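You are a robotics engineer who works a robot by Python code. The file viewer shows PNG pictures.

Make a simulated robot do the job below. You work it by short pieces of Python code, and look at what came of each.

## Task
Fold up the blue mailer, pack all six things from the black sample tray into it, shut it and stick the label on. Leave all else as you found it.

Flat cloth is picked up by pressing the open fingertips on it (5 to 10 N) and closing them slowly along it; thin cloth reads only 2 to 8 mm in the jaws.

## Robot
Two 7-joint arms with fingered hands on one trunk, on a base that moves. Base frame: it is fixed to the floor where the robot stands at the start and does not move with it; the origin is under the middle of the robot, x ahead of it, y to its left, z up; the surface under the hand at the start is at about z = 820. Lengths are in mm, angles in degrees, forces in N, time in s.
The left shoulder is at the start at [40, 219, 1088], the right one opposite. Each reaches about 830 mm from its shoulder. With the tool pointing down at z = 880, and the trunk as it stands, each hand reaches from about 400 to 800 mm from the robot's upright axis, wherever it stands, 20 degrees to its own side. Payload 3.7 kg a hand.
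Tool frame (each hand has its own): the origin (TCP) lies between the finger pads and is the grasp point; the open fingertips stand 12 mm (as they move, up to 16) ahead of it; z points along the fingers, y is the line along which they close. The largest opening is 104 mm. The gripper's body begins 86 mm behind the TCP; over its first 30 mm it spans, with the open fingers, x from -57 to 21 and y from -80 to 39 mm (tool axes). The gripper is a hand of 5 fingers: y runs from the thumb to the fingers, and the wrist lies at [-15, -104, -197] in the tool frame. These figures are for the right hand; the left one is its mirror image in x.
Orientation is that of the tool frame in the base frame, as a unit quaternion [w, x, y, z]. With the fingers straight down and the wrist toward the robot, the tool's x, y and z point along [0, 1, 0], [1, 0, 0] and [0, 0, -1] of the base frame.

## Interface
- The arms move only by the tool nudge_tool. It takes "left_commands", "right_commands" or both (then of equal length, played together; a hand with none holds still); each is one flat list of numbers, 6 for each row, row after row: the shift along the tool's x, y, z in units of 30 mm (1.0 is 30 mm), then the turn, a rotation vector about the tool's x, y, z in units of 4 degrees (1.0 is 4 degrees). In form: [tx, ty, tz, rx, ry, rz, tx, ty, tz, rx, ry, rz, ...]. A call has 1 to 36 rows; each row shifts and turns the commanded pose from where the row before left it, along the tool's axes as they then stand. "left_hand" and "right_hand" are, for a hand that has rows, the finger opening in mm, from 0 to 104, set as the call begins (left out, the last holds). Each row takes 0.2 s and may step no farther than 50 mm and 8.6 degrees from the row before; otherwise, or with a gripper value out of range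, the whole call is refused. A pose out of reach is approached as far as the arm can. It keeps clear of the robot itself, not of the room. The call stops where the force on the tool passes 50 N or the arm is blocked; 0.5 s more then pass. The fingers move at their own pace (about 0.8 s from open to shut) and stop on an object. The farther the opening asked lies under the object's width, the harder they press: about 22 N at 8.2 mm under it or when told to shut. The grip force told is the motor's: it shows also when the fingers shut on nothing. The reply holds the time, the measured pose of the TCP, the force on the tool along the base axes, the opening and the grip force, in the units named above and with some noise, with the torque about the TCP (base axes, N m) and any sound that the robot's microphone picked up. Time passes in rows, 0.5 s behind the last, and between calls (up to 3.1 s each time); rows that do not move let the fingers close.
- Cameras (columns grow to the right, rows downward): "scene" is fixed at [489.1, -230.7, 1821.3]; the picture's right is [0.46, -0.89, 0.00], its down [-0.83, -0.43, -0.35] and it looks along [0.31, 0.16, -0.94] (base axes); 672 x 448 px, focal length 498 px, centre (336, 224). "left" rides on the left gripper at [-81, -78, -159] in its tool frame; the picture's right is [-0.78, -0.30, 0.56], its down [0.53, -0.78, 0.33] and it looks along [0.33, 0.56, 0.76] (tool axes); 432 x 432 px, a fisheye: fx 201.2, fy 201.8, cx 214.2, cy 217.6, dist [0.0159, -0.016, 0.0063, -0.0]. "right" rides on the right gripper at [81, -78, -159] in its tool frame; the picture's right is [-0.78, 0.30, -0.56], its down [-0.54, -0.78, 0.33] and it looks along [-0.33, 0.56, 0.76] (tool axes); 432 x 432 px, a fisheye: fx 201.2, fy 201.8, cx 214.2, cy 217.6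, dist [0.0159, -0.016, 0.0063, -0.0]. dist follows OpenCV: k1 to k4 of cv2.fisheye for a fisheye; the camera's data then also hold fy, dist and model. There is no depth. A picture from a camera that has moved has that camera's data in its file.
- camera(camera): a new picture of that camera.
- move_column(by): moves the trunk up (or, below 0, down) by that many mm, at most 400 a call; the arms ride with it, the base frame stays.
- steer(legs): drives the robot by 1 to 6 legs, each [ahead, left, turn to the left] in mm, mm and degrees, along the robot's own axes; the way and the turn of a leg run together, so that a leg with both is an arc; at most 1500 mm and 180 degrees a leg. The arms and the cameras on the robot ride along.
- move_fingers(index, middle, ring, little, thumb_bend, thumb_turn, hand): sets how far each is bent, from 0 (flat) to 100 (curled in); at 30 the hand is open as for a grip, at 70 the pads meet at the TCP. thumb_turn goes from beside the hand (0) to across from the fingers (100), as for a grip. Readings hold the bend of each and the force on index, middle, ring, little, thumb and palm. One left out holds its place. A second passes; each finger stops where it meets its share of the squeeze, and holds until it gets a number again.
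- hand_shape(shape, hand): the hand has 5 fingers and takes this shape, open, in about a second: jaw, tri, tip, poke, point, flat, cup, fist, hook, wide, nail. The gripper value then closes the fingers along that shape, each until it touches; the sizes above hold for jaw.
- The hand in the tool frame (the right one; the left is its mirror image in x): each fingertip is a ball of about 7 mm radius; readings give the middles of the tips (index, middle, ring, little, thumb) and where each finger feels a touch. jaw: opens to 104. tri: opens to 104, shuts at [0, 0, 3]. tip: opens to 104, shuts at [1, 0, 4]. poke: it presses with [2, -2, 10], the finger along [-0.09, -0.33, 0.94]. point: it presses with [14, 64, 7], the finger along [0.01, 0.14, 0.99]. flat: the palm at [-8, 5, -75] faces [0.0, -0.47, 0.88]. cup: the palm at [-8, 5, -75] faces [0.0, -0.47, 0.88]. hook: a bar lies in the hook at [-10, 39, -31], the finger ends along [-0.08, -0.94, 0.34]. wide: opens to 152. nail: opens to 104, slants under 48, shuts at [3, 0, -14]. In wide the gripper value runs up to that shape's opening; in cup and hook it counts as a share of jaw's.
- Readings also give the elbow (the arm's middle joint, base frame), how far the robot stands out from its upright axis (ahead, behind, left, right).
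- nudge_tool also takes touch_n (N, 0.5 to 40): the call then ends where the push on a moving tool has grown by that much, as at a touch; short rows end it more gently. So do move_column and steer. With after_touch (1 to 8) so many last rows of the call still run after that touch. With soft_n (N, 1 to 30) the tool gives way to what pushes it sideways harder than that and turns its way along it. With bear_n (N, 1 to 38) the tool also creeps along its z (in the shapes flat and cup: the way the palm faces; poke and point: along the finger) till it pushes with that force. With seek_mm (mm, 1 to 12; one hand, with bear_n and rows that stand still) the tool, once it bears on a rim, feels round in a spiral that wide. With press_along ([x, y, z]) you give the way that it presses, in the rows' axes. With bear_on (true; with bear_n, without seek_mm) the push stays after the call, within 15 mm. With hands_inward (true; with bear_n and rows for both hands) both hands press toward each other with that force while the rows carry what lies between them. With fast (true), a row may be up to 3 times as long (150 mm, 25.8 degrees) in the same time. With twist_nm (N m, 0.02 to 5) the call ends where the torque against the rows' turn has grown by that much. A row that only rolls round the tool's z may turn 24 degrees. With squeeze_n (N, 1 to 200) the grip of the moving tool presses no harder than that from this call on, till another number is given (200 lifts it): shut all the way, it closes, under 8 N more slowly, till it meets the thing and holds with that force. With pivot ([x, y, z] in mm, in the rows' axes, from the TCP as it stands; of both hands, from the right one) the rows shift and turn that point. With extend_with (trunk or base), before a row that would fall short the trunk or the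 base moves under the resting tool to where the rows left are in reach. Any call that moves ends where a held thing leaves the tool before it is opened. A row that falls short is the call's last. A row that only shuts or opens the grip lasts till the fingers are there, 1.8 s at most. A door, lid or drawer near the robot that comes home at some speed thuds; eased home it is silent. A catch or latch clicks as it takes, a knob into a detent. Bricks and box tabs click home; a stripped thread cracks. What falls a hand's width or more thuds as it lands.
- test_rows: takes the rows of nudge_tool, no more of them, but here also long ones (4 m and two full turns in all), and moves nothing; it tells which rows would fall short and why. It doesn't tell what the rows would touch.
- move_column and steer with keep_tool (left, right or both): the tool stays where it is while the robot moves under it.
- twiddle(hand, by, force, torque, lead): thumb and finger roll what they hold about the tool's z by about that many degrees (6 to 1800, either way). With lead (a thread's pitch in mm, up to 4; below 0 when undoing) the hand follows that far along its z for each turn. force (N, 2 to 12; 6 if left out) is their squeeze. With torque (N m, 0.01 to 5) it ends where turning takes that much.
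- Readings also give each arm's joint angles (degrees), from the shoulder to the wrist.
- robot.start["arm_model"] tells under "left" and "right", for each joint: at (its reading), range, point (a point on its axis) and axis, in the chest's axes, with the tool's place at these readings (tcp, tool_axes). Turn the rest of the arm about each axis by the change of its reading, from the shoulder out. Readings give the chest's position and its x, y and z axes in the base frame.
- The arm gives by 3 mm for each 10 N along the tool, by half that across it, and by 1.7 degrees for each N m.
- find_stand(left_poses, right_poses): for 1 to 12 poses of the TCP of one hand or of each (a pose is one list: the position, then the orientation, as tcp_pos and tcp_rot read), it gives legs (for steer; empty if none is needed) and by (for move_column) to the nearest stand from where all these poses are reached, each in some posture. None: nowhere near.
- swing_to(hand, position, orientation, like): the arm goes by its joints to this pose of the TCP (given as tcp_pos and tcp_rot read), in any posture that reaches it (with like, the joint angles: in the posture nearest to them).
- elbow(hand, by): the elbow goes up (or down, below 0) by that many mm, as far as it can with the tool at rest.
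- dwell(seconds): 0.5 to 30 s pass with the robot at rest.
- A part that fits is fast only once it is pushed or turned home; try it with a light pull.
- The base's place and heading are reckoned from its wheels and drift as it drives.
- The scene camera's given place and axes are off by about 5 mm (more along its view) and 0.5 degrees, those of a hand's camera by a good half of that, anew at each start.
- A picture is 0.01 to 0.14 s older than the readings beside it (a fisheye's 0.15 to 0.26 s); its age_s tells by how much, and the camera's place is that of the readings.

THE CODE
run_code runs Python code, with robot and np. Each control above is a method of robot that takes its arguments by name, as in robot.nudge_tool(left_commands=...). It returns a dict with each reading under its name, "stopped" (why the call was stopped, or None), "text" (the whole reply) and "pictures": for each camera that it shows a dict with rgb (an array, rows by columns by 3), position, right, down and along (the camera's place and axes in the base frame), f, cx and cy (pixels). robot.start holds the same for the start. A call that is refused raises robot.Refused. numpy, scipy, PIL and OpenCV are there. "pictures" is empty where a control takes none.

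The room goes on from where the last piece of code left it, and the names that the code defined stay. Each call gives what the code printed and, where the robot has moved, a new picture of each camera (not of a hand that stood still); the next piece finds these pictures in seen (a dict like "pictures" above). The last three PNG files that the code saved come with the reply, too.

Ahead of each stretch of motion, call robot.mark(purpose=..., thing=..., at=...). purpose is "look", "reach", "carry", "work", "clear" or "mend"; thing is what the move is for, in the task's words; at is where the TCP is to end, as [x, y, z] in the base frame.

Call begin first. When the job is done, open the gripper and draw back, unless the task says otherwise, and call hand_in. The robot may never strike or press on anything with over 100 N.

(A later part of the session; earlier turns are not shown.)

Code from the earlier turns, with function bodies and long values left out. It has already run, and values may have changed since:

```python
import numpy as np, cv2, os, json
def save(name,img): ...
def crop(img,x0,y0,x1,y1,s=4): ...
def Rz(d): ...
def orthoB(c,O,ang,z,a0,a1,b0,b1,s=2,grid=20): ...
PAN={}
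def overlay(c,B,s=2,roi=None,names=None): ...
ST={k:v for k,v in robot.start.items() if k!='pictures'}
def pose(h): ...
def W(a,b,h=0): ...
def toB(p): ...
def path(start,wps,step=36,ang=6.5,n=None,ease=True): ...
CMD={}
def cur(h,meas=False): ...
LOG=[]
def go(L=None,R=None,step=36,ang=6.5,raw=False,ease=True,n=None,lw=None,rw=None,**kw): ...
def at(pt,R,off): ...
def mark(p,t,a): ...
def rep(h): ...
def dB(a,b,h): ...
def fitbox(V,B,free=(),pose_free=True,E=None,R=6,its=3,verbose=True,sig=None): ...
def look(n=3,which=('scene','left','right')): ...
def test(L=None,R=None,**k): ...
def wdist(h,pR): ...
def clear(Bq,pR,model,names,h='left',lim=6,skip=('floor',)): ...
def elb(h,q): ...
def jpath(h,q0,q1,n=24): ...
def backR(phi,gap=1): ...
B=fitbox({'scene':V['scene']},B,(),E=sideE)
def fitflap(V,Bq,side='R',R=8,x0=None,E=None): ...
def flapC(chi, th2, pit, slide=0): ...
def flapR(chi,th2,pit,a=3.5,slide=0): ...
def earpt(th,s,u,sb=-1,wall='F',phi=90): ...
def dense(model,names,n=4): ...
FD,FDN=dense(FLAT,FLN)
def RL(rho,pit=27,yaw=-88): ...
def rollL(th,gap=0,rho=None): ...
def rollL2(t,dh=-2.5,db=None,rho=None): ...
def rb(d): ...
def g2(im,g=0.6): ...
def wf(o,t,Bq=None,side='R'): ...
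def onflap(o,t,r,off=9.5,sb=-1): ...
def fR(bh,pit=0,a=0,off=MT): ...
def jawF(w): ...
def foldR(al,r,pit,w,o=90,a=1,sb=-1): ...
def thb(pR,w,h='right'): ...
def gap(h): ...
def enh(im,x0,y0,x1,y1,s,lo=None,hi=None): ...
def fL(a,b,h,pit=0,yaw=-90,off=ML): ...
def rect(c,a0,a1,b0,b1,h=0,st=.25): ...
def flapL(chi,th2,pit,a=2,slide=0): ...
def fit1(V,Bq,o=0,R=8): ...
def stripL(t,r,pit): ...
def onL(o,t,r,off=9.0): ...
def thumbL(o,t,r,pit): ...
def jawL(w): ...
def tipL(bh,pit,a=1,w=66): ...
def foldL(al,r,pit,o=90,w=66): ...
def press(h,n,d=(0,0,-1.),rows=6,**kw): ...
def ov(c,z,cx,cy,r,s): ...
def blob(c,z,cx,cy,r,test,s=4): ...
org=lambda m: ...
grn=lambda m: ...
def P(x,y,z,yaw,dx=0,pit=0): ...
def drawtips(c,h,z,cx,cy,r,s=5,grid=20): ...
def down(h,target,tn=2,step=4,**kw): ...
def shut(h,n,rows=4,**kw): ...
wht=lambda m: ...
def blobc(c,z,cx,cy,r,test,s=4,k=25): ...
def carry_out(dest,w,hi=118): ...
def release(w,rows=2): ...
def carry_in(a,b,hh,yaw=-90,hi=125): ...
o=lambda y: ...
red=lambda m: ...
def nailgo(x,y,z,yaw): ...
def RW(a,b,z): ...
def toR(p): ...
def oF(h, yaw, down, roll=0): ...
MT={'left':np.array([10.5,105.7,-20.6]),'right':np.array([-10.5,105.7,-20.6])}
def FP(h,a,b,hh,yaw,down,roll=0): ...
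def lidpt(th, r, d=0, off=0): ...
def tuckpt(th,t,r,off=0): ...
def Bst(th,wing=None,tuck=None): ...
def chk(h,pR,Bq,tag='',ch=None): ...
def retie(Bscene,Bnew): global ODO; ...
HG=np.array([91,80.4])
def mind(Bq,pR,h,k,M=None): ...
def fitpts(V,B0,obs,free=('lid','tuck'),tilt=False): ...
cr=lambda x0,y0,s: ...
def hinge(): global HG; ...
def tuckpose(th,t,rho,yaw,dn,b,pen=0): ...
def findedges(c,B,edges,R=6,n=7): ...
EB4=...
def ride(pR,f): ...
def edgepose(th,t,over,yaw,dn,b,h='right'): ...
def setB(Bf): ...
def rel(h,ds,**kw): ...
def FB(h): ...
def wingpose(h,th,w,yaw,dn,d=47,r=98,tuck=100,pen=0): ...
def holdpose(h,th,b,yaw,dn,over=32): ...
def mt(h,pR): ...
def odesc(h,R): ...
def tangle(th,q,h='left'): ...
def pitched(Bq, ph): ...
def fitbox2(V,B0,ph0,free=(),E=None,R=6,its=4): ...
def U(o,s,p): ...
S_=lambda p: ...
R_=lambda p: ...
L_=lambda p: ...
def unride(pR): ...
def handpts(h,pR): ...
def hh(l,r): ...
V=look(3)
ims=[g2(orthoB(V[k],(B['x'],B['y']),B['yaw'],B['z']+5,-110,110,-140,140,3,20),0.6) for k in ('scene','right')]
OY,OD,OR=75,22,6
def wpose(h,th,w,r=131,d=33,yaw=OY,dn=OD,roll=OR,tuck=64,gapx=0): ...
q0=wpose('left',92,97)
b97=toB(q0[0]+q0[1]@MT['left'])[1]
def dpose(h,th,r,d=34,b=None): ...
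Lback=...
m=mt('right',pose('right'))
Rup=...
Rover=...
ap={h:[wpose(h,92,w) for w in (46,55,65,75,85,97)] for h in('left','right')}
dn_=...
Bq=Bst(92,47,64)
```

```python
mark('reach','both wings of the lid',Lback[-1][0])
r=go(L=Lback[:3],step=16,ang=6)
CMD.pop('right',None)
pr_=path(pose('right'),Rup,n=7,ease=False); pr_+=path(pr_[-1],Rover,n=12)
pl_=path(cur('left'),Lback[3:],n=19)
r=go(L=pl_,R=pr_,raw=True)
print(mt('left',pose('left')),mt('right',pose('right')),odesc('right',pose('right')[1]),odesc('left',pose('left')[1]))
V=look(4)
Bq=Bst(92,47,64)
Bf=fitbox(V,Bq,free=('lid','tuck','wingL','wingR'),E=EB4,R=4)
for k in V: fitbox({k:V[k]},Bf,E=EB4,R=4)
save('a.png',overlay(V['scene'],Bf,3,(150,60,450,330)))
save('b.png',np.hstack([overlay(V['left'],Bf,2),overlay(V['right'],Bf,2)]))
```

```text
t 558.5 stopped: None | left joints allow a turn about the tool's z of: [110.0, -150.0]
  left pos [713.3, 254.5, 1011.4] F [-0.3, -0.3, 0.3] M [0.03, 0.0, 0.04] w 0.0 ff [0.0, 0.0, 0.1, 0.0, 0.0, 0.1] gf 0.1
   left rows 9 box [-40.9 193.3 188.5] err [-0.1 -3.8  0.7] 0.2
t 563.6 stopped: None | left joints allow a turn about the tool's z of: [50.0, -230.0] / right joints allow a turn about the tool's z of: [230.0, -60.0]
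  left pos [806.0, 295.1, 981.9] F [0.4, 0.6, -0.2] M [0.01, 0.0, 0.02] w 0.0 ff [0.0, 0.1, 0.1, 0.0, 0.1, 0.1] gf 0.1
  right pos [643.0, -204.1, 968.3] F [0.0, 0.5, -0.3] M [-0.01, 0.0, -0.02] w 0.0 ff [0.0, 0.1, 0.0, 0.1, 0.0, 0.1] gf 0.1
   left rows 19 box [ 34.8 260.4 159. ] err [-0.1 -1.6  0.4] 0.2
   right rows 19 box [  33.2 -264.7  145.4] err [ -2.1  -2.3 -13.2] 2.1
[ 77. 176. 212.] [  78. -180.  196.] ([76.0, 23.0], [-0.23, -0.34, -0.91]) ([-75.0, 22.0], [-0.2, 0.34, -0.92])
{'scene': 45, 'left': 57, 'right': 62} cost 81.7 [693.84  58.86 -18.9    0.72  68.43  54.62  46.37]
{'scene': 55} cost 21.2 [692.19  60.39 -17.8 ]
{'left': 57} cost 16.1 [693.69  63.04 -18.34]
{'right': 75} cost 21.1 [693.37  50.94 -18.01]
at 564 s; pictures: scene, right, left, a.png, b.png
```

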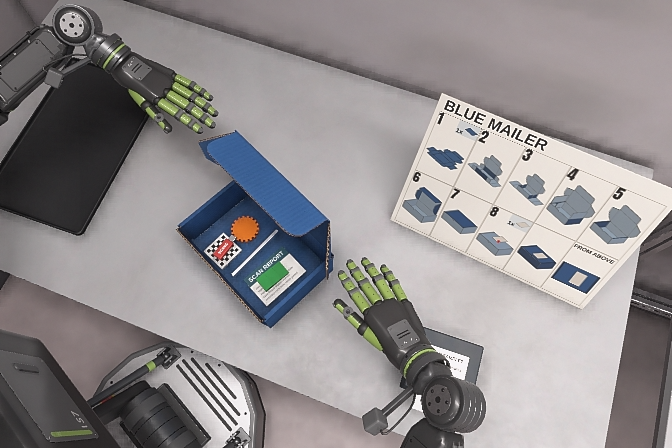

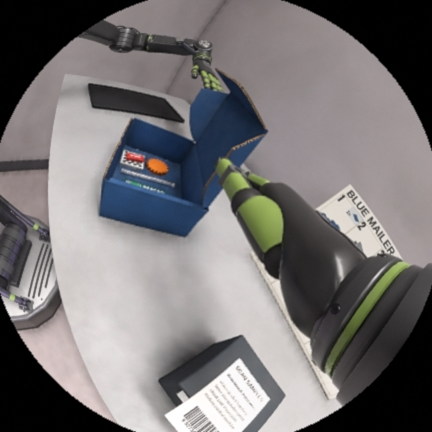

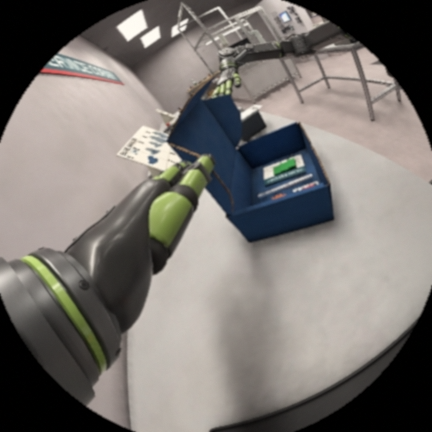

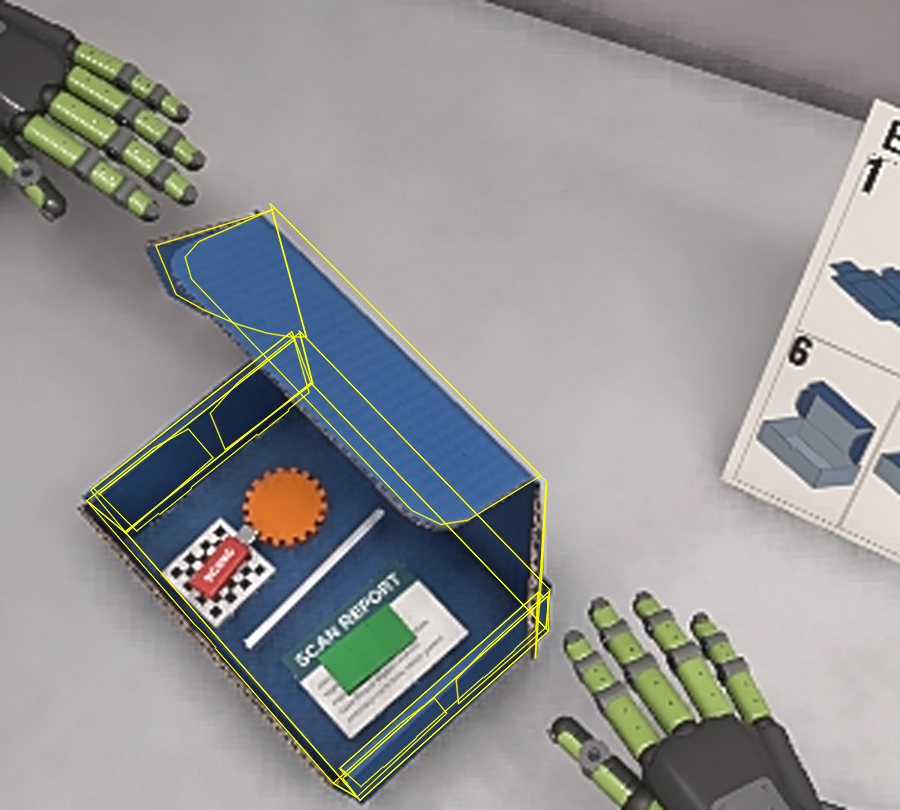

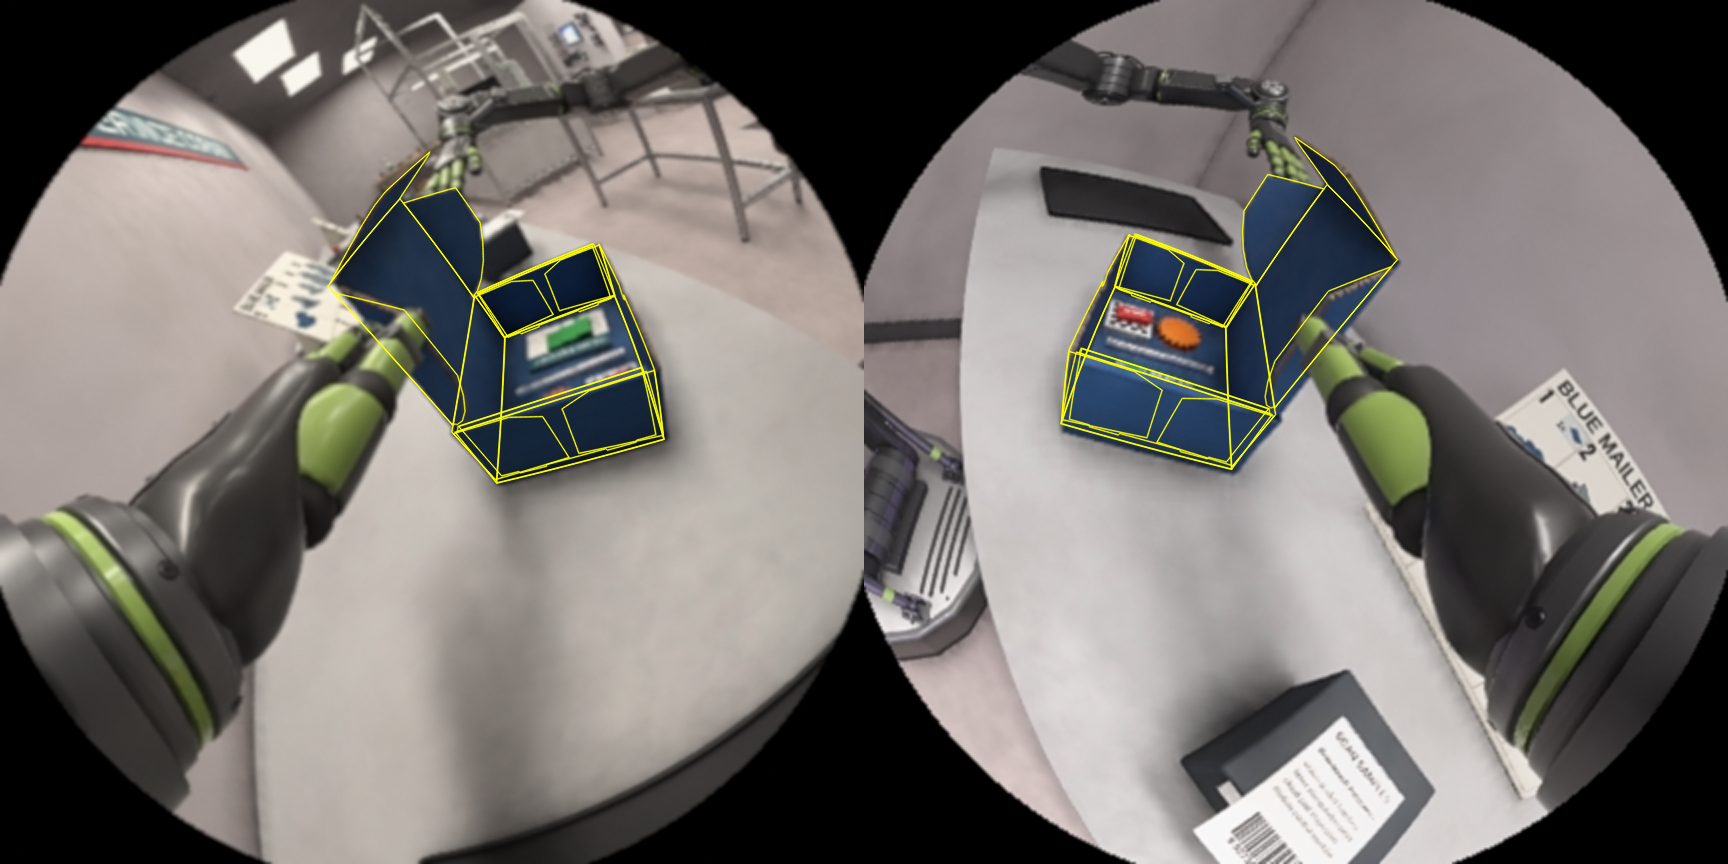

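```python
B.update(x=693.3,y=57.5,yaw=-18.0)
ap={h:[wpose(h,91,w,r=130) for w in (46,55,65,75,85,95)] for h in('left','right')}
pl_={h:path(cur(h),ap[h][:1],n=2,ease=False) for h in ap}
for h in ap: pl_[h]+=path(pl_[h][-1],ap[h][1:],n=7)
mark('work','fold both wings in',ap['right'][-1][0])
r=go(L=pl_['left'],R=pl_['right'],raw=True)
rep('left');rep('right'); print(mt('left',pose('left')),mt('right',pose('right')),FB('left'),FB('right'))
V=look(4)
Bq=Bst(91,95,66)
Bf=fitbox(V,Bq,free=('lid','tuck','wingL','wingR'),E=EB4,R=4)
for k in V: fitbox({k:V[k]},Bf,free=('lid','wingL','wingR'),E=EB4,R=4)
save('a.png',overlay(V['scene'],Bf,3,(150,60,450,330)))
save('b.png',np.hstack([g2(overlay(V['left'],Bf,4,(130,50,370,290)),.7),g2(overlay(V['right'],Bf,4,(62,50,302,290)),.7)]))
```

```text
t 565.9 stopped: None | left joints allow a turn about the tool's z of: [110.0, -230.0] / right joints allow a turn about the tool's z of: [230.0, -130.0]
  left pos [771.0, 247.4, 980.9] F [1.3, 3.8, 0.1] M [-0.17, 0.07, 0.09] w 0.0 ff [0.0, 2.6, 0.0, 0.1, 0.0, 0.0] gf 0.1
  right pos [644.3, -144.2, 978.5] F [-2.0, -3.0, -1.1] M [0.04, 0.08, -0.11] w 0.0 ff [0.1, 3.1, 0.1, 0.0, 0.0, 0.0] gf 0.1
   left rows 9 box [ 15.2 204.6 158. ] err [ 0.8 -1.4  0.7] 0.5
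   right rows 9 box [  15.7 -207.   155.6] err [ 1.2 -1.7 -1.7] 0.7
  tips [[33.9, 124.6, 213.6], [-5.4, 158.6, 225.3]] tool [-11.8, 95.6, -23.8] [-40.0, 56.9, -47.3]
   left_touch: [-, [7.8, 112.3, -16.8], -, -, -]
    finger 1 box [ 57.9 113.2 210.7]
  tips [[35.1, -126.2, 215.0], [-4.8, -160.8, 223.0]] tool [12.3, 97.6, -27.4] [40.5, 56.8, -47.2]
   right_touch: [-, [-8.4, 109.3, -15.0], -, -, -]
    finger 1 box [  58.6 -117.7  205. ]
[ 58. 121. 212.] [  59. -124.  209.] [0.1 4.  0.1] [-1.  -3.5 -1.1]
{'scene': 37, 'left': 66, 'right': 47} cost 69.2 [692.13  58.44 -19.01   1.69  68.39  87.45  99.58]
{'scene': 48} cost 15.7 [691.43  59.37 -17.96   3.53 101.4   95.91]
{'left': 65} cost 20.8 [693.93  60.75 -17.93   1.48  79.12  89.43]
{'right': 52} cost 14.4 [688.5   51.79 -18.56   2.09  66.82  95.14]
at 566 s; pictures: scene, right, left, a.png, b.png
```

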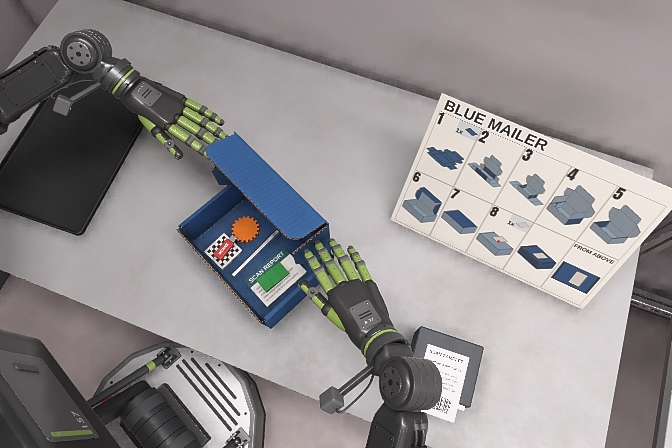

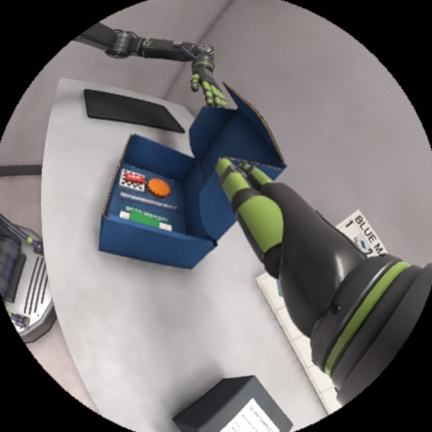

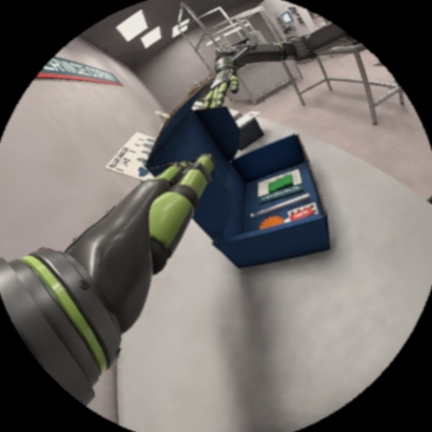

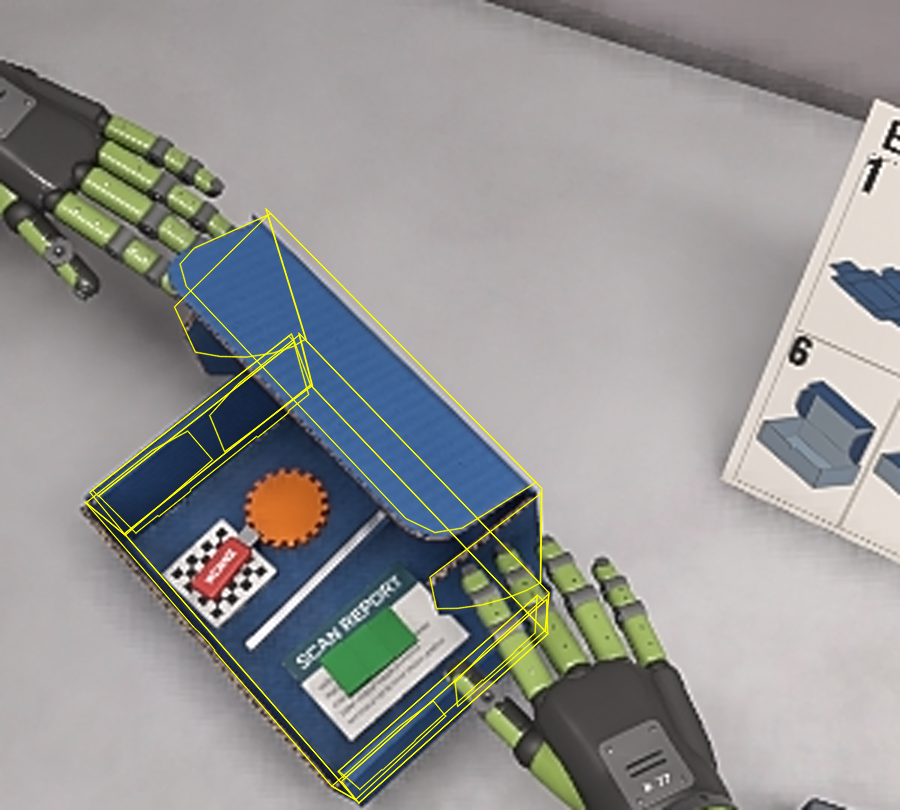

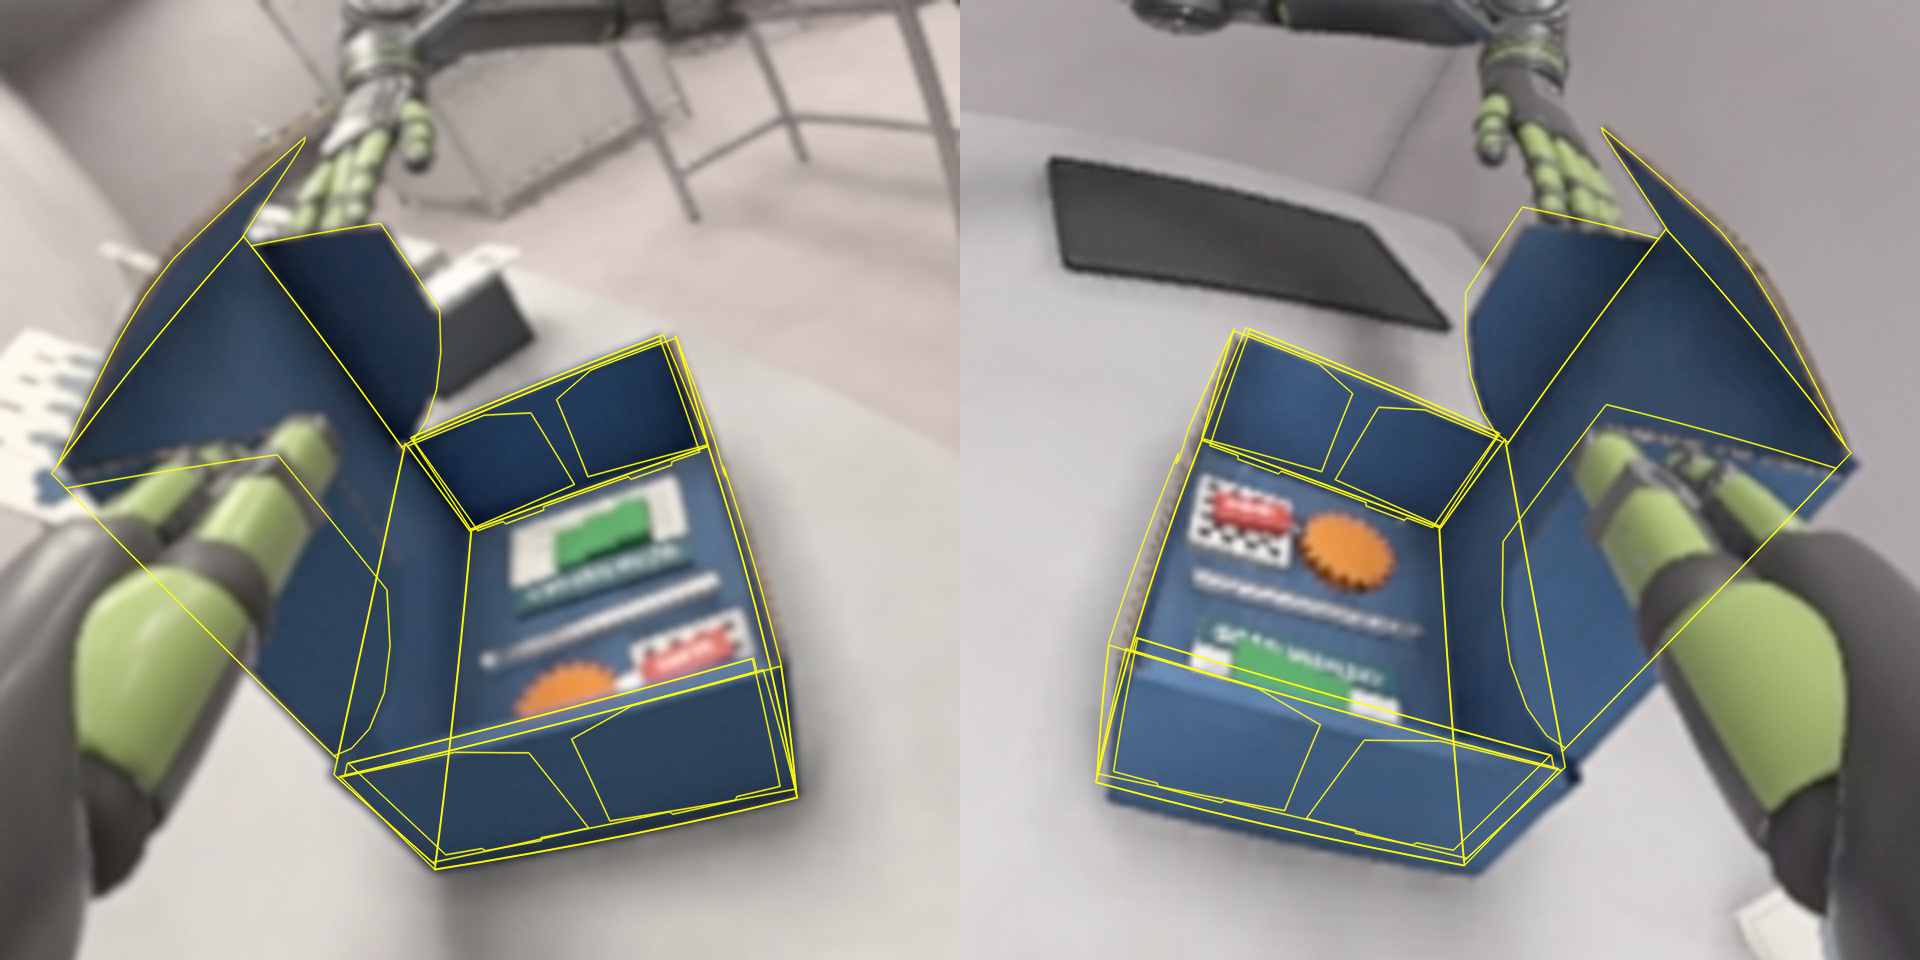

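```python
bL=toB(cur('left')[0]+cur('left')[1]@MT['left']); bR=toB(cur('right')[0]+cur('right')[1]@MT['right']); print(bL,bR)
def apose(h,ph,rho):
    s=1 if h=='left' else -1; t=np.radians(ph); return FP(h,HG[0]-rho*np.cos(t),bL[1] if s>0 else bR[1],HG[1]+rho*np.sin(t),-s*OY,OD,OR)
print(np.hypot(bL[0]-HG[0],bL[2]-HG[1]),np.degrees(np.arctan2(bL[2]-HG[1],HG[0]-bL[0])))
A1=[(73,132),(68,131),(62,130.5),(56,130),(50,130),(45,129.5),(42,129.5)]
mark('work','shut the lid with the wings inside',apose('right',*A1[-1])[0])
r=go(L=[apose('left',*a) for a in A1],R=[apose('right',*a) for a in A1],step=9)
rep('left');rep('right'); print(mt('left',pose('left')),mt('right',pose('right')),FB('left'),FB('right'))
V=look(4)
Bq=Bst(55,97,66)
Bf=fitbox({'scene':V['scene']},Bq,free=('lid','tuck'),E=EB4,R=4)
save('a.png',np.hstack([g2(crop(V['scene']['rgb'],150,110,370,340,4),.7),g2(overlay(V['scene'],Bf,4,(150,110,370,340)),.7)]))
save('b.png',np.hstack([g2(crop(V['left']['rgb'],130,50,370,330,3),.7),g2(crop(V['right']['rgb'],62,50,302,330,3),.7)]))
```

```text
[ 56.57 121.77 210.69] [  56.57 -121.77  210.69]
134.29762498033625 76.46608142521269
t 569.5 stopped: None | left joints allow a turn about the tool's z of: [140.0, -190.0] / right joints allow a turn about the tool's z of: [180.0, -150.0]
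  left pos [708.6, 266.5, 935.9] F [0.2, -0.7, -0.4] M [-0.02, -0.02, -0.03] w 0.0 ff [0.0, 0.1, 0.1, 0.1, 0.0, 0.0] gf 0.1
  right pos [579.1, -124.3, 937.2] F [-0.9, 0.2, 0.2] M [-0.01, -0.01, 0.02] w 0.0 ff [0.1, 0.1, 0.0, 0.0, 0.0, 0.1] gf 0.1
   left rows 10 box [-50.  203.5 113. ] err [ 0.  -2.3 -0.4] 0.2
   right rows 10 box [ -52.4 -208.2  114.3] err [-2.3 -1.9  0.9] 0.5
  tips [[-31.6, 123.1, 168.1], [-70.8, 157.2, 180.1]] tool [-11.8, 95.6, -23.8] [-40.0, 56.9, -47.3]
  tips [[-33.8, -127.5, 170.0], [-73.2, -162.0, 181.6]] tool [12.2, 96.1, -24.2] [40.5, 56.8, -47.2]
[ -7. 120. 166.] [  -9. -124.  167.] [ 0.4 -0.6 -0.4] [-0.9 -0.1  0.2]
{'scene': 34} cost 15.1 [690.84  55.91 -17.87  33.17  66.  ]
at 570 s; pictures: scene, right, left, a.png, b.png
```

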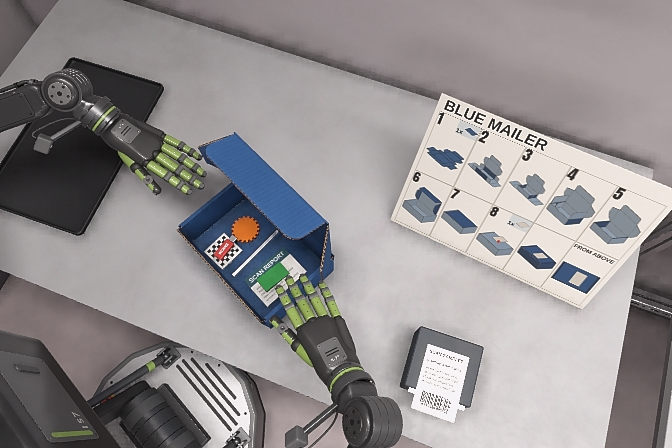

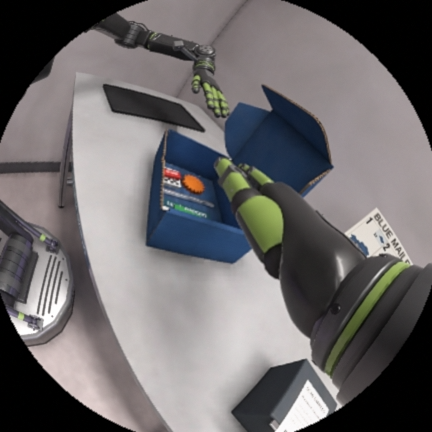

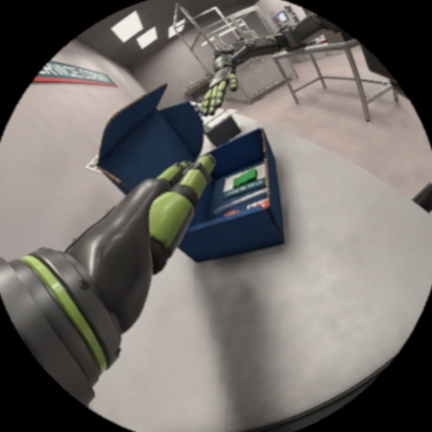

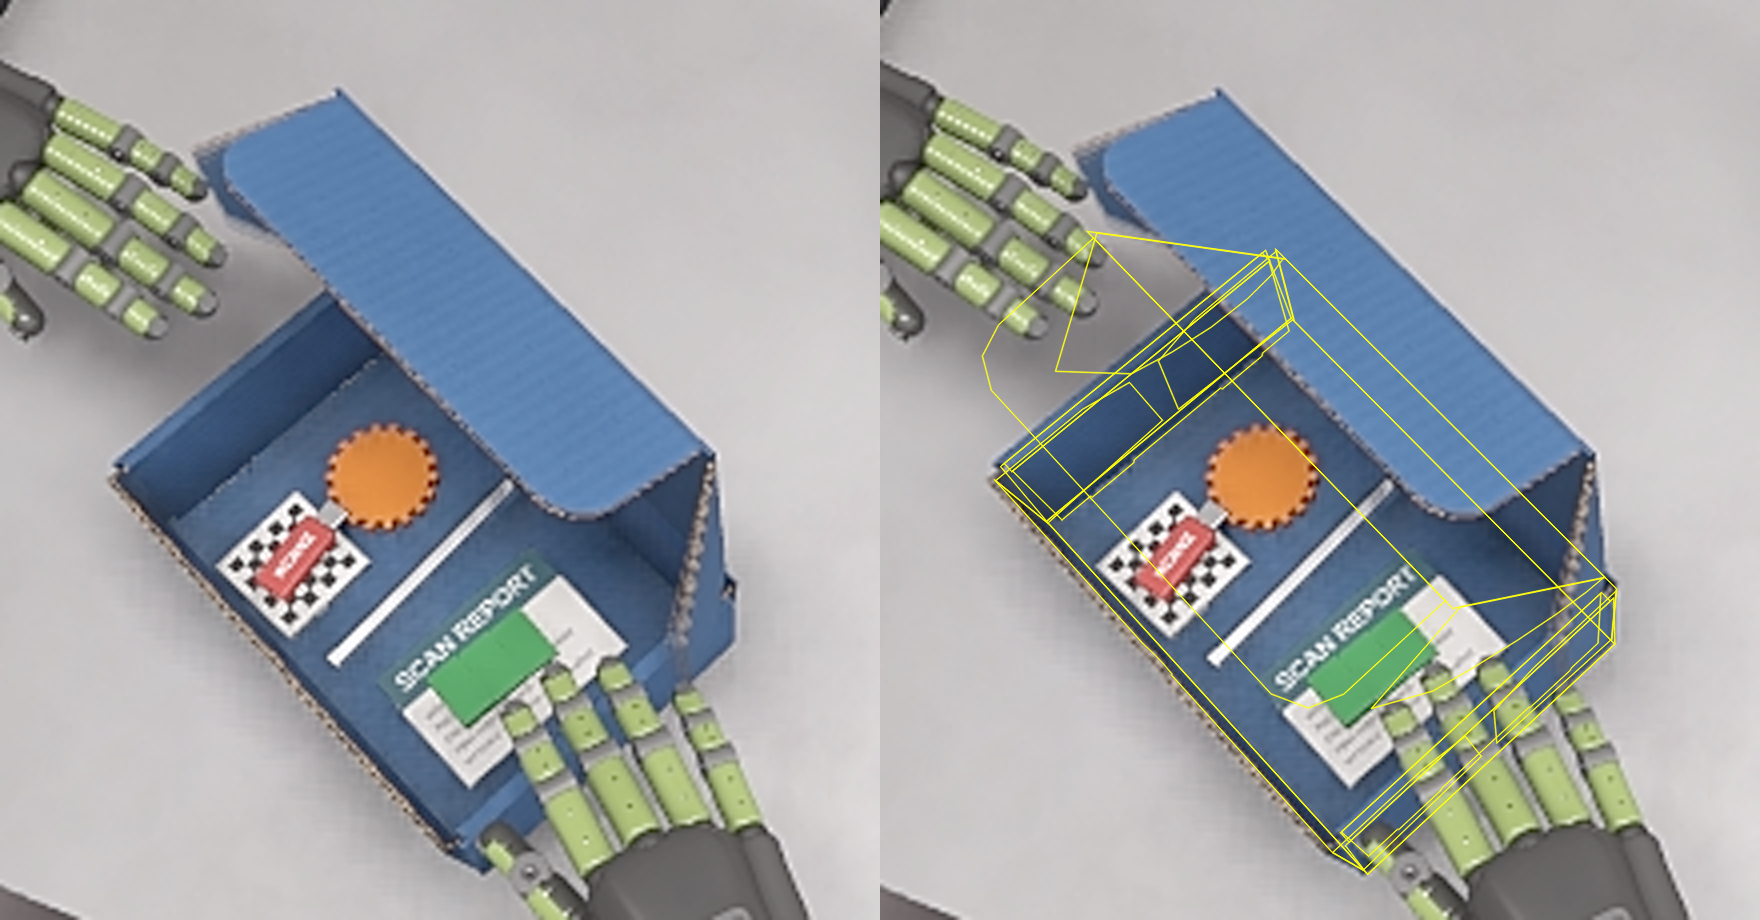

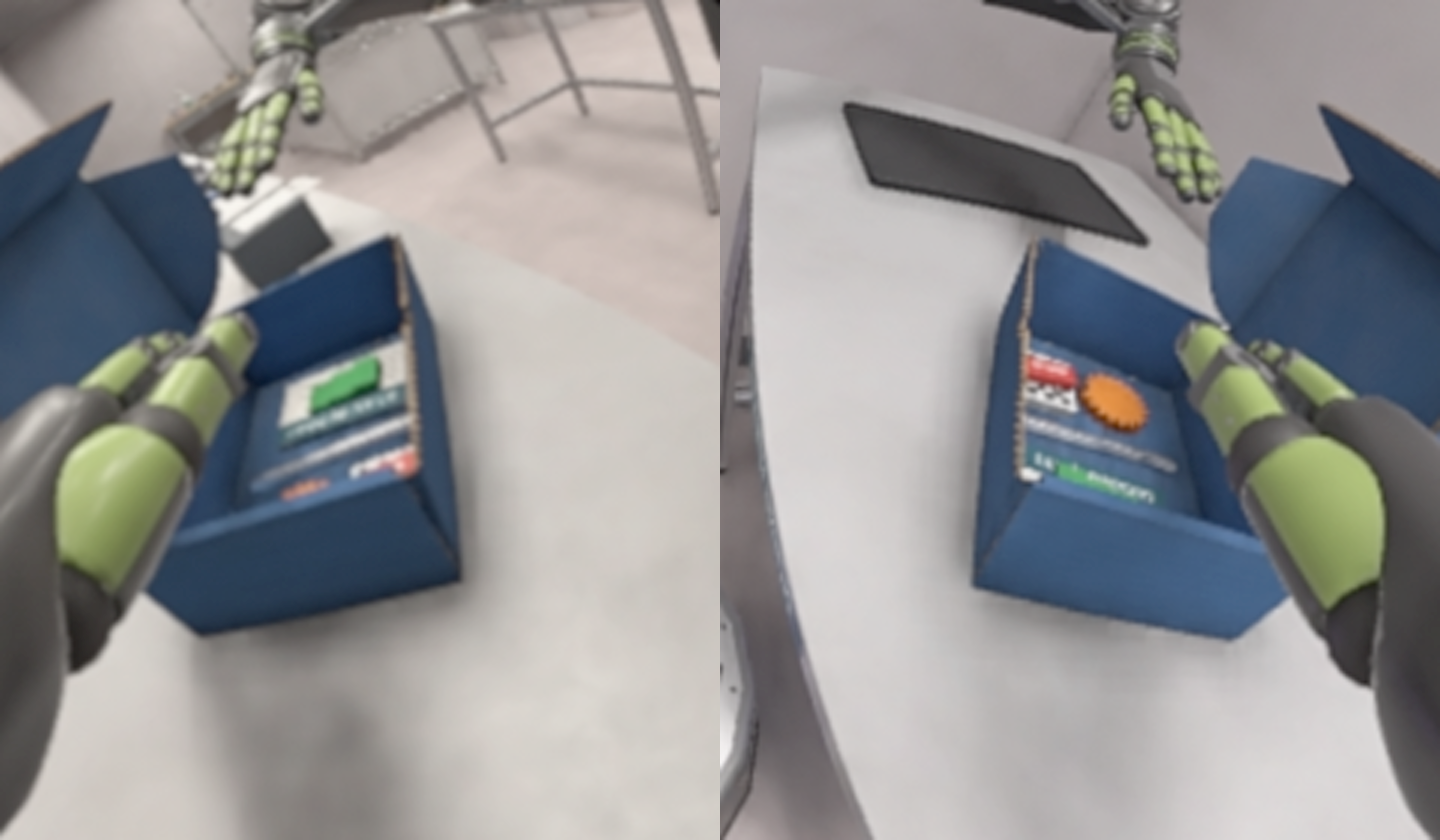

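```python
V=look(5)
Bq=Bst(89,52,65)
Bf=fitbox(V,Bq,free=('lid','wingL','wingR'),E=EB4,R=4)
for k in V: fitbox({k:V[k]},Bf,free=('lid','wingL','wingR'),E=EB4,R=4)
save('a.png',g2(overlay(V['scene'],Bf,4,(150,110,370,340)),.7))
save('b.png',np.hstack([g2(overlay(V['left'],Bf,3,(100,50,370,330)),.7),g2(overlay(V['right'],Bf,3,(82,50,352,330)),.7)]))
seen_={}
for r in LOG:
    for h in('left','right'):
        if h+'_bend' in r and r.get(h+'_shape') in('jaw','flat'):
            b=r[h+'_bend']; seen_.setdefault((h,r[h+'_shape'],int(b[3]//6)),(b,r[h+'_fingertips'][3],r[h+'_fingertips'][4]))
for k in sorted(seen_): print(k,seen_[k])
```

```text
{'scene': 57, 'left': 69, 'right': 57} cost 119.5 [694.21  57.29 -18.7    4.83  59.35  49.52]
{'scene': 66} cost 33.6 [ 691.31   57.24  -16.9     0.85   57.86 -311.84]
{'left': 73} cost 32.4 [691.79  62.41 -18.09   5.17  57.85  48.72]
{'right': 76} cost 23.4 [691.94  49.09 -18.52   5.67  90.68  56.11]
('left', 'flat', 0) ([0.0, 0.0, 0.0, 1.0, 70.0, 0.0], [55.9, 74.8, -36.1], [-41.2, 56.2, -46.6])
('left', 'flat', 2) ([4.0, 5.0, 4.0, 12.0, 34.0, 16.0], [56.1, 67.5, -30.4], [-46.7, 52.0, -46.2])
('left', 'jaw', 6) ([41.0, 41.0, 41.0, 41.0, 40.0, 99.0], [43.0, 45.8, -13.4], [1.5, -45.8, 2.8])
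('left', 'jaw', 7) ([45.0, 45.0, 45.0, 45.0, 44.0, 99.0], [42.4, 42.4, -12.7], [0.4, -39.2, 3.1])
('left', 'jaw', 9) ([65.0, 62.0, 58.0, 58.0, 60.0, 100.0], [41.7, 25.2, -12.1], [-0.9, -15.8, 1.4])
('left', 'jaw', 10) ([62.0, 62.0, 62.0, 61.0, 61.0, 100.0], [43.3, 20.6, -13.4], [-0.5, -19.1, 2.5])
('left', 'jaw', 11) ([65.0, 65.0, 65.0, 66.0, 66.0, 100.0], [42.2, 15.1, -11.5], [-0.5, -13.7, 2.8])
('right', 'flat', 0) ([2.0, 0.0, 0.0, 1.0, 32.0, 1.0], [-54.8, 74.4, -35.7], [41.6, 55.5, -46.8])
('right', 'flat', 1) ([1.0, 5.0, 3.0, 10.0, 34.0, 20.0], [-55.6, 69.8, -29.9], [47.6, 53.1, -44.9])
('right', 'jaw', 5) ([54.0, 54.0, 54.0, 35.0, 54.0, 100.0], [-43.0, 54.0, -16.7], [-0.6, -28.4, 2.0])
('right', 'jaw', 7) ([44.0, 43.0, 44.0, 46.0, 44.0, 99.0], [-40.5, 39.0, -10.8], [-0.5, -40.4, 3.5])
('right', 'jaw', 9) ([61.0, 58.0, 58.0, 58.0, 58.0, 100.0], [-41.8, 25.4, -12.9], [0.6, -20.5, 2.4])
('right', 'jaw', 10) ([59.0, 59.0, 59.0, 60.0, 58.0, 100.0], [-42.8, 23.8, -12.0], [0.8, -22.2, 1.8])
('right', 'jaw', 11) ([70.0, 71.0, 71.0, 71.0, 69.0, 100.0], [-41.5, 2.8, -11.9], [0.7, -7.9, 2.0])
at 570 s; pictures: a.png, b.png
```

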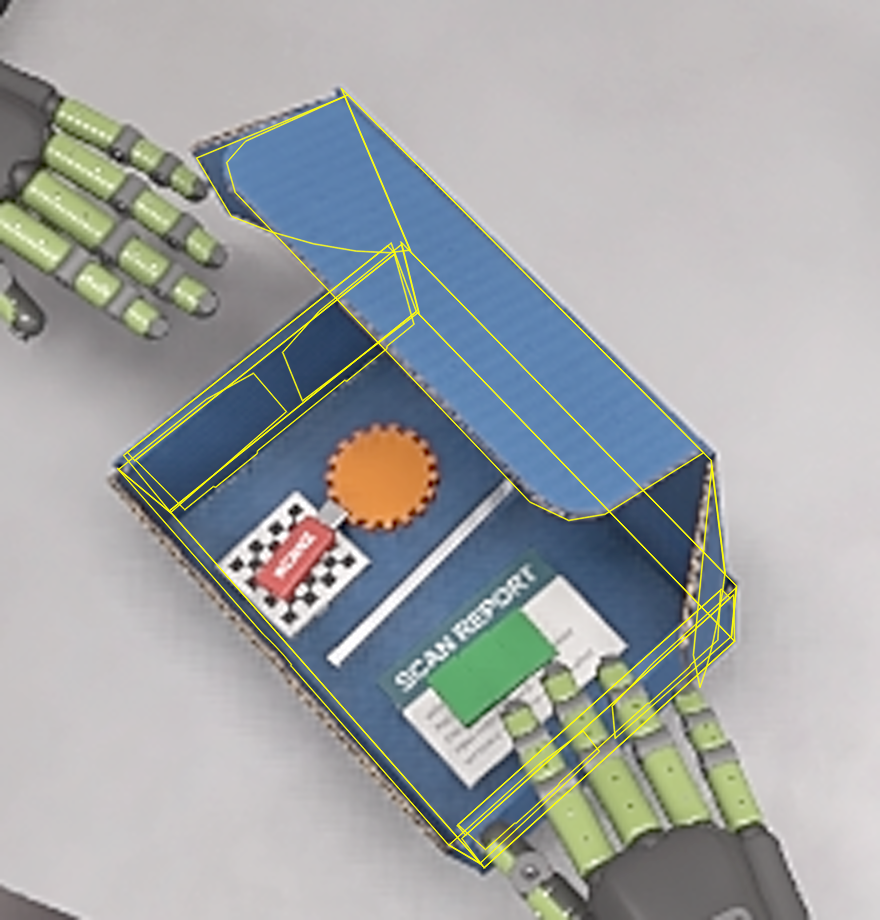

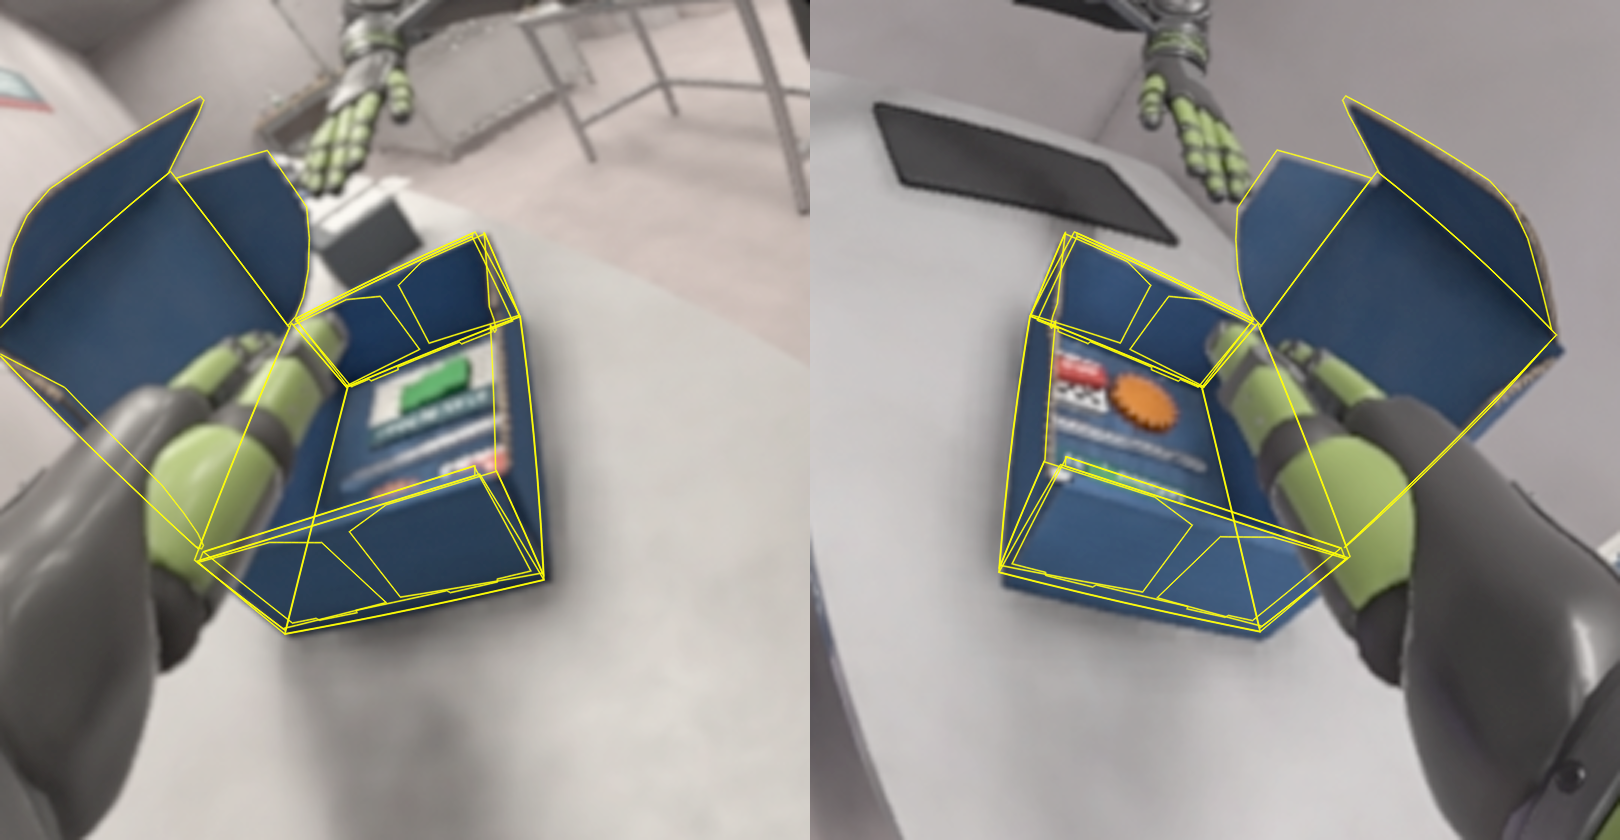

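```python
B.update(x=691.8,y=56.8,yaw=-18.1)
FD0=FD.copy()
def curl(tip):
    M=FD0.copy(); idx=[i for i,n in enumerate(FDN) if n=='l']; k=M[idx[0],:3].copy(); v0=M[idx[-1],:3]-k; v1=np.array(tip)-k
    an=np.arctan2(v1[2],v1[1])-np.arctan2(v0[2],v0[1]); sc=np.hypot(*v1[1:])/np.hypot(*v0[1:]); Rr=np.array([[np.cos(an),-np.sin(an)],[np.sin(an),np.cos(an)]])
    for j,i in enumerate(idx):
        M[i,1:3]=k[1:]+sc*Rr@(FD0[i,1:3]-k[1:]); M[i,0]=k[0]+(tip[0]-k[0])*j/(len(idx)-1); M[i,3]=10-3*j/(len(idx)-1)
    return M
LT=np.array([42,10,-12.]); FD=curl(LT)
def cpose(h,th,beta,over,bl,gap=0,psi=45,dr=0,tuck=64):
    s=1 if h=='left' else -1; t,be,ps=np.radians([th,beta,psi])
    rh=np.array([-np.cos(t),0,np.sin(t)]); dh=np.array([-np.sin(t),0,-np.cos(t)]); n=-np.cos(be)*rh+np.sin(be)*dh; x=-np.sin(be)*rh-np.cos(be)*dh; ih=np.array([0,-s,0.])
    f=np.cos(ps)*x+np.sin(ps)*ih; Y=.748*f-.664*n; Z=.664*f+.748*n; Y/=np.linalg.norm(Y); Z/=np.linalg.norm(Z); Rb=np.c_[np.cross(Y,Z),Y,Z]
    c=lidpt(th,162.5); lt=LT*[s,1,1]; db=(Rb@(lt-MT[h]))[1]; R=Rz(B['yaw'])@Rb; Bq=Bst(th,97,tuck)
    def mk(o,b): p=np.array([c[0],b,c[1]])+over*x-o*n; return at(W(*p),R,MT[h])
    keep=[i for i,nm in enumerate(FDN) if nm in 'imr']
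    for o in np.arange(25,-5,-.25):
        if mind(Bq,mk(o,s*121-db),h,'lid',FD[keep])[0]<0: break
    q=mk(o+gap,s*bl-db); return (q[0]+dB(*(dr*rh)),q[1])
def lidc(p,th):
    t=np.radians(th); v=toB(p); u=v[[0,2]]-HG; return np.round([u@[-np.cos(t),np.sin(t)],u@[-np.sin(t),-np.cos(t)],v[1],v[2]]).tolist()
for th,be in [(88,48),(75,50),(60,53),(45,57),(36,60),(30,62)]:
    q=cpose('left',th,be,38,120.5); print(th,mt('left',q),odesc('left',q[1])[0],'little r,d,b,h',lidc(q[0]+q[1]@LT,th),clear(Bst(th,96,64),q,FD,FDN,'left',lim=12),wdist('left',q),hh(q,cpose('right',th,be,38,120.5)))
Q={h:np.array(ST[h+'_joint angles'],float) for h in('left','right')}
for h in('left','right'):
    for th,be in [(88,48),(75,50),(60,53),(45,57),(36,60),(30,62)]: chk(h,cpose(h,th,be,38,120.5),Bst(th,96,64),str(th))
```

```text
88 [119.  52. 225.] [-55.0, 31.0] little r,d,b,h [115.0, 32.0, 120.0, 194.0] lid:r-0 wingL:l-1 tuck:t-0 low:l187 (439, [-18.0, 249.0, 357.0]) i-i70
75 [ 86.  52. 227.] [-51.0, 24.0] little r,d,b,h [117.0, 33.0, 121.0, 184.0] lid:r-0 wingL:l-1 tuck:r1 low:l177 (379, [-75.0, 249.0, 331.0]) i-i70
60 [ 47.  52. 219.] [-47.0, 16.0] little r,d,b,h [118.0, 36.0, 120.0, 164.0] lid:r-0 wingL:l-1 tuck:r1 low:l157 (319, [-131.0, 249.0, 287.0]) i-i70
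45 [ 13.  52. 201.] [-46.0, 8.0] little r,d,b,h [121.0, 39.0, 120.0, 138.0] lid:r-0 wingL:l-0 tuck:r1 low:l131 (277, [-175.0, 249.0, 234.0]) i-i70
36 [ -4.  52. 186.] [-45.0, 4.0] little r,d,b,h [123.0, 41.0, 120.0, 119.0] lid:r-0 wingL:l-0 tuck:r1 low:l112 (265, [-194.0, 249.0, 199.0]) i-i70
30 [-14.  52. 175.] [-45.0, 1.0] little r,d,b,h [124.0, 43.0, 120.0, 105.0] lid:r-0 wingL:l-0 tuck:r1 low:l98 (263, [-205.0, 249.0, 174.0]) i-i70
88 left [85, 50, -66, 95, 106, -62, 20] e0/0 elb [-230, 426, 257] | lid:r-0 wingL:l-1 tuck:t-0 low:l187
75 left [80, 58, -66, 111, 97, -51, 22] e0/0 elb [-266, 455, 246] | lid:r-0 wingL:l-1 tuck:r1 low:l177
60 left [73, 66, -67, 124, 81, -38, 27] e0/0 elb [-307, 478, 234] | lid:r-0 wingL:l-1 tuck:r1 low:l157
45 left [59, 71, -64, 133, 56, -26, 36] e0/0 elb [-342, 490, 216] | lid:r-0 wingL:l-0 tuck:r1 low:l131
36 left [46, 72, -58, 136, 36, -22, 44] e0/0 elb [-360, 491, 197] | lid:r-0 wingL:l-0 tuck:r1 low:l112
30 left [34, 71, -52, 136, 23, -19, 48] e0/0 elb [-373, 490, 179] | lid:r-0 wingL:l-0 tuck:r1 low:l98
88 right [83, 44, -64, 97, 98, -62, 28] e0/0 elb [-203, -450, 250] | lid:r-0 wingR:l-1 tuck:t-0 low:l187
75 right [79, 51, -64, 112, 87, -53, 33] e0/0 elb [-232, -478, 236] | lid:r-0 wingR:l-1 tuck:r1 low:l177
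60 right [70, 57, -63, 126, 68, -44, 40] e0/0 elb [-264, -500, 215] | lid:r-0 wingR:l-1 tuck:r1 low:l157
45 right [56, 61, -60, 135, 43, -37, 46] e0/0 elb [-295, -511, 183] | lid:r-0 wingR:l-0 tuck:r1 low:l131
36 right [45, 61, -57, 138, 28, -34, 49] e0/0 elb [-316, -513, 159] | lid:r-0 wingR:l-0 tuck:r1 low:l112
30 right [37, 61, -55, 138, 17, -31, 50] e0/0 elb [-331, -512, 141] | lid:r-0 wingR:l-0 tuck:r1 low:l98
at 570 s; pictures: none, as the robot has not moved
```

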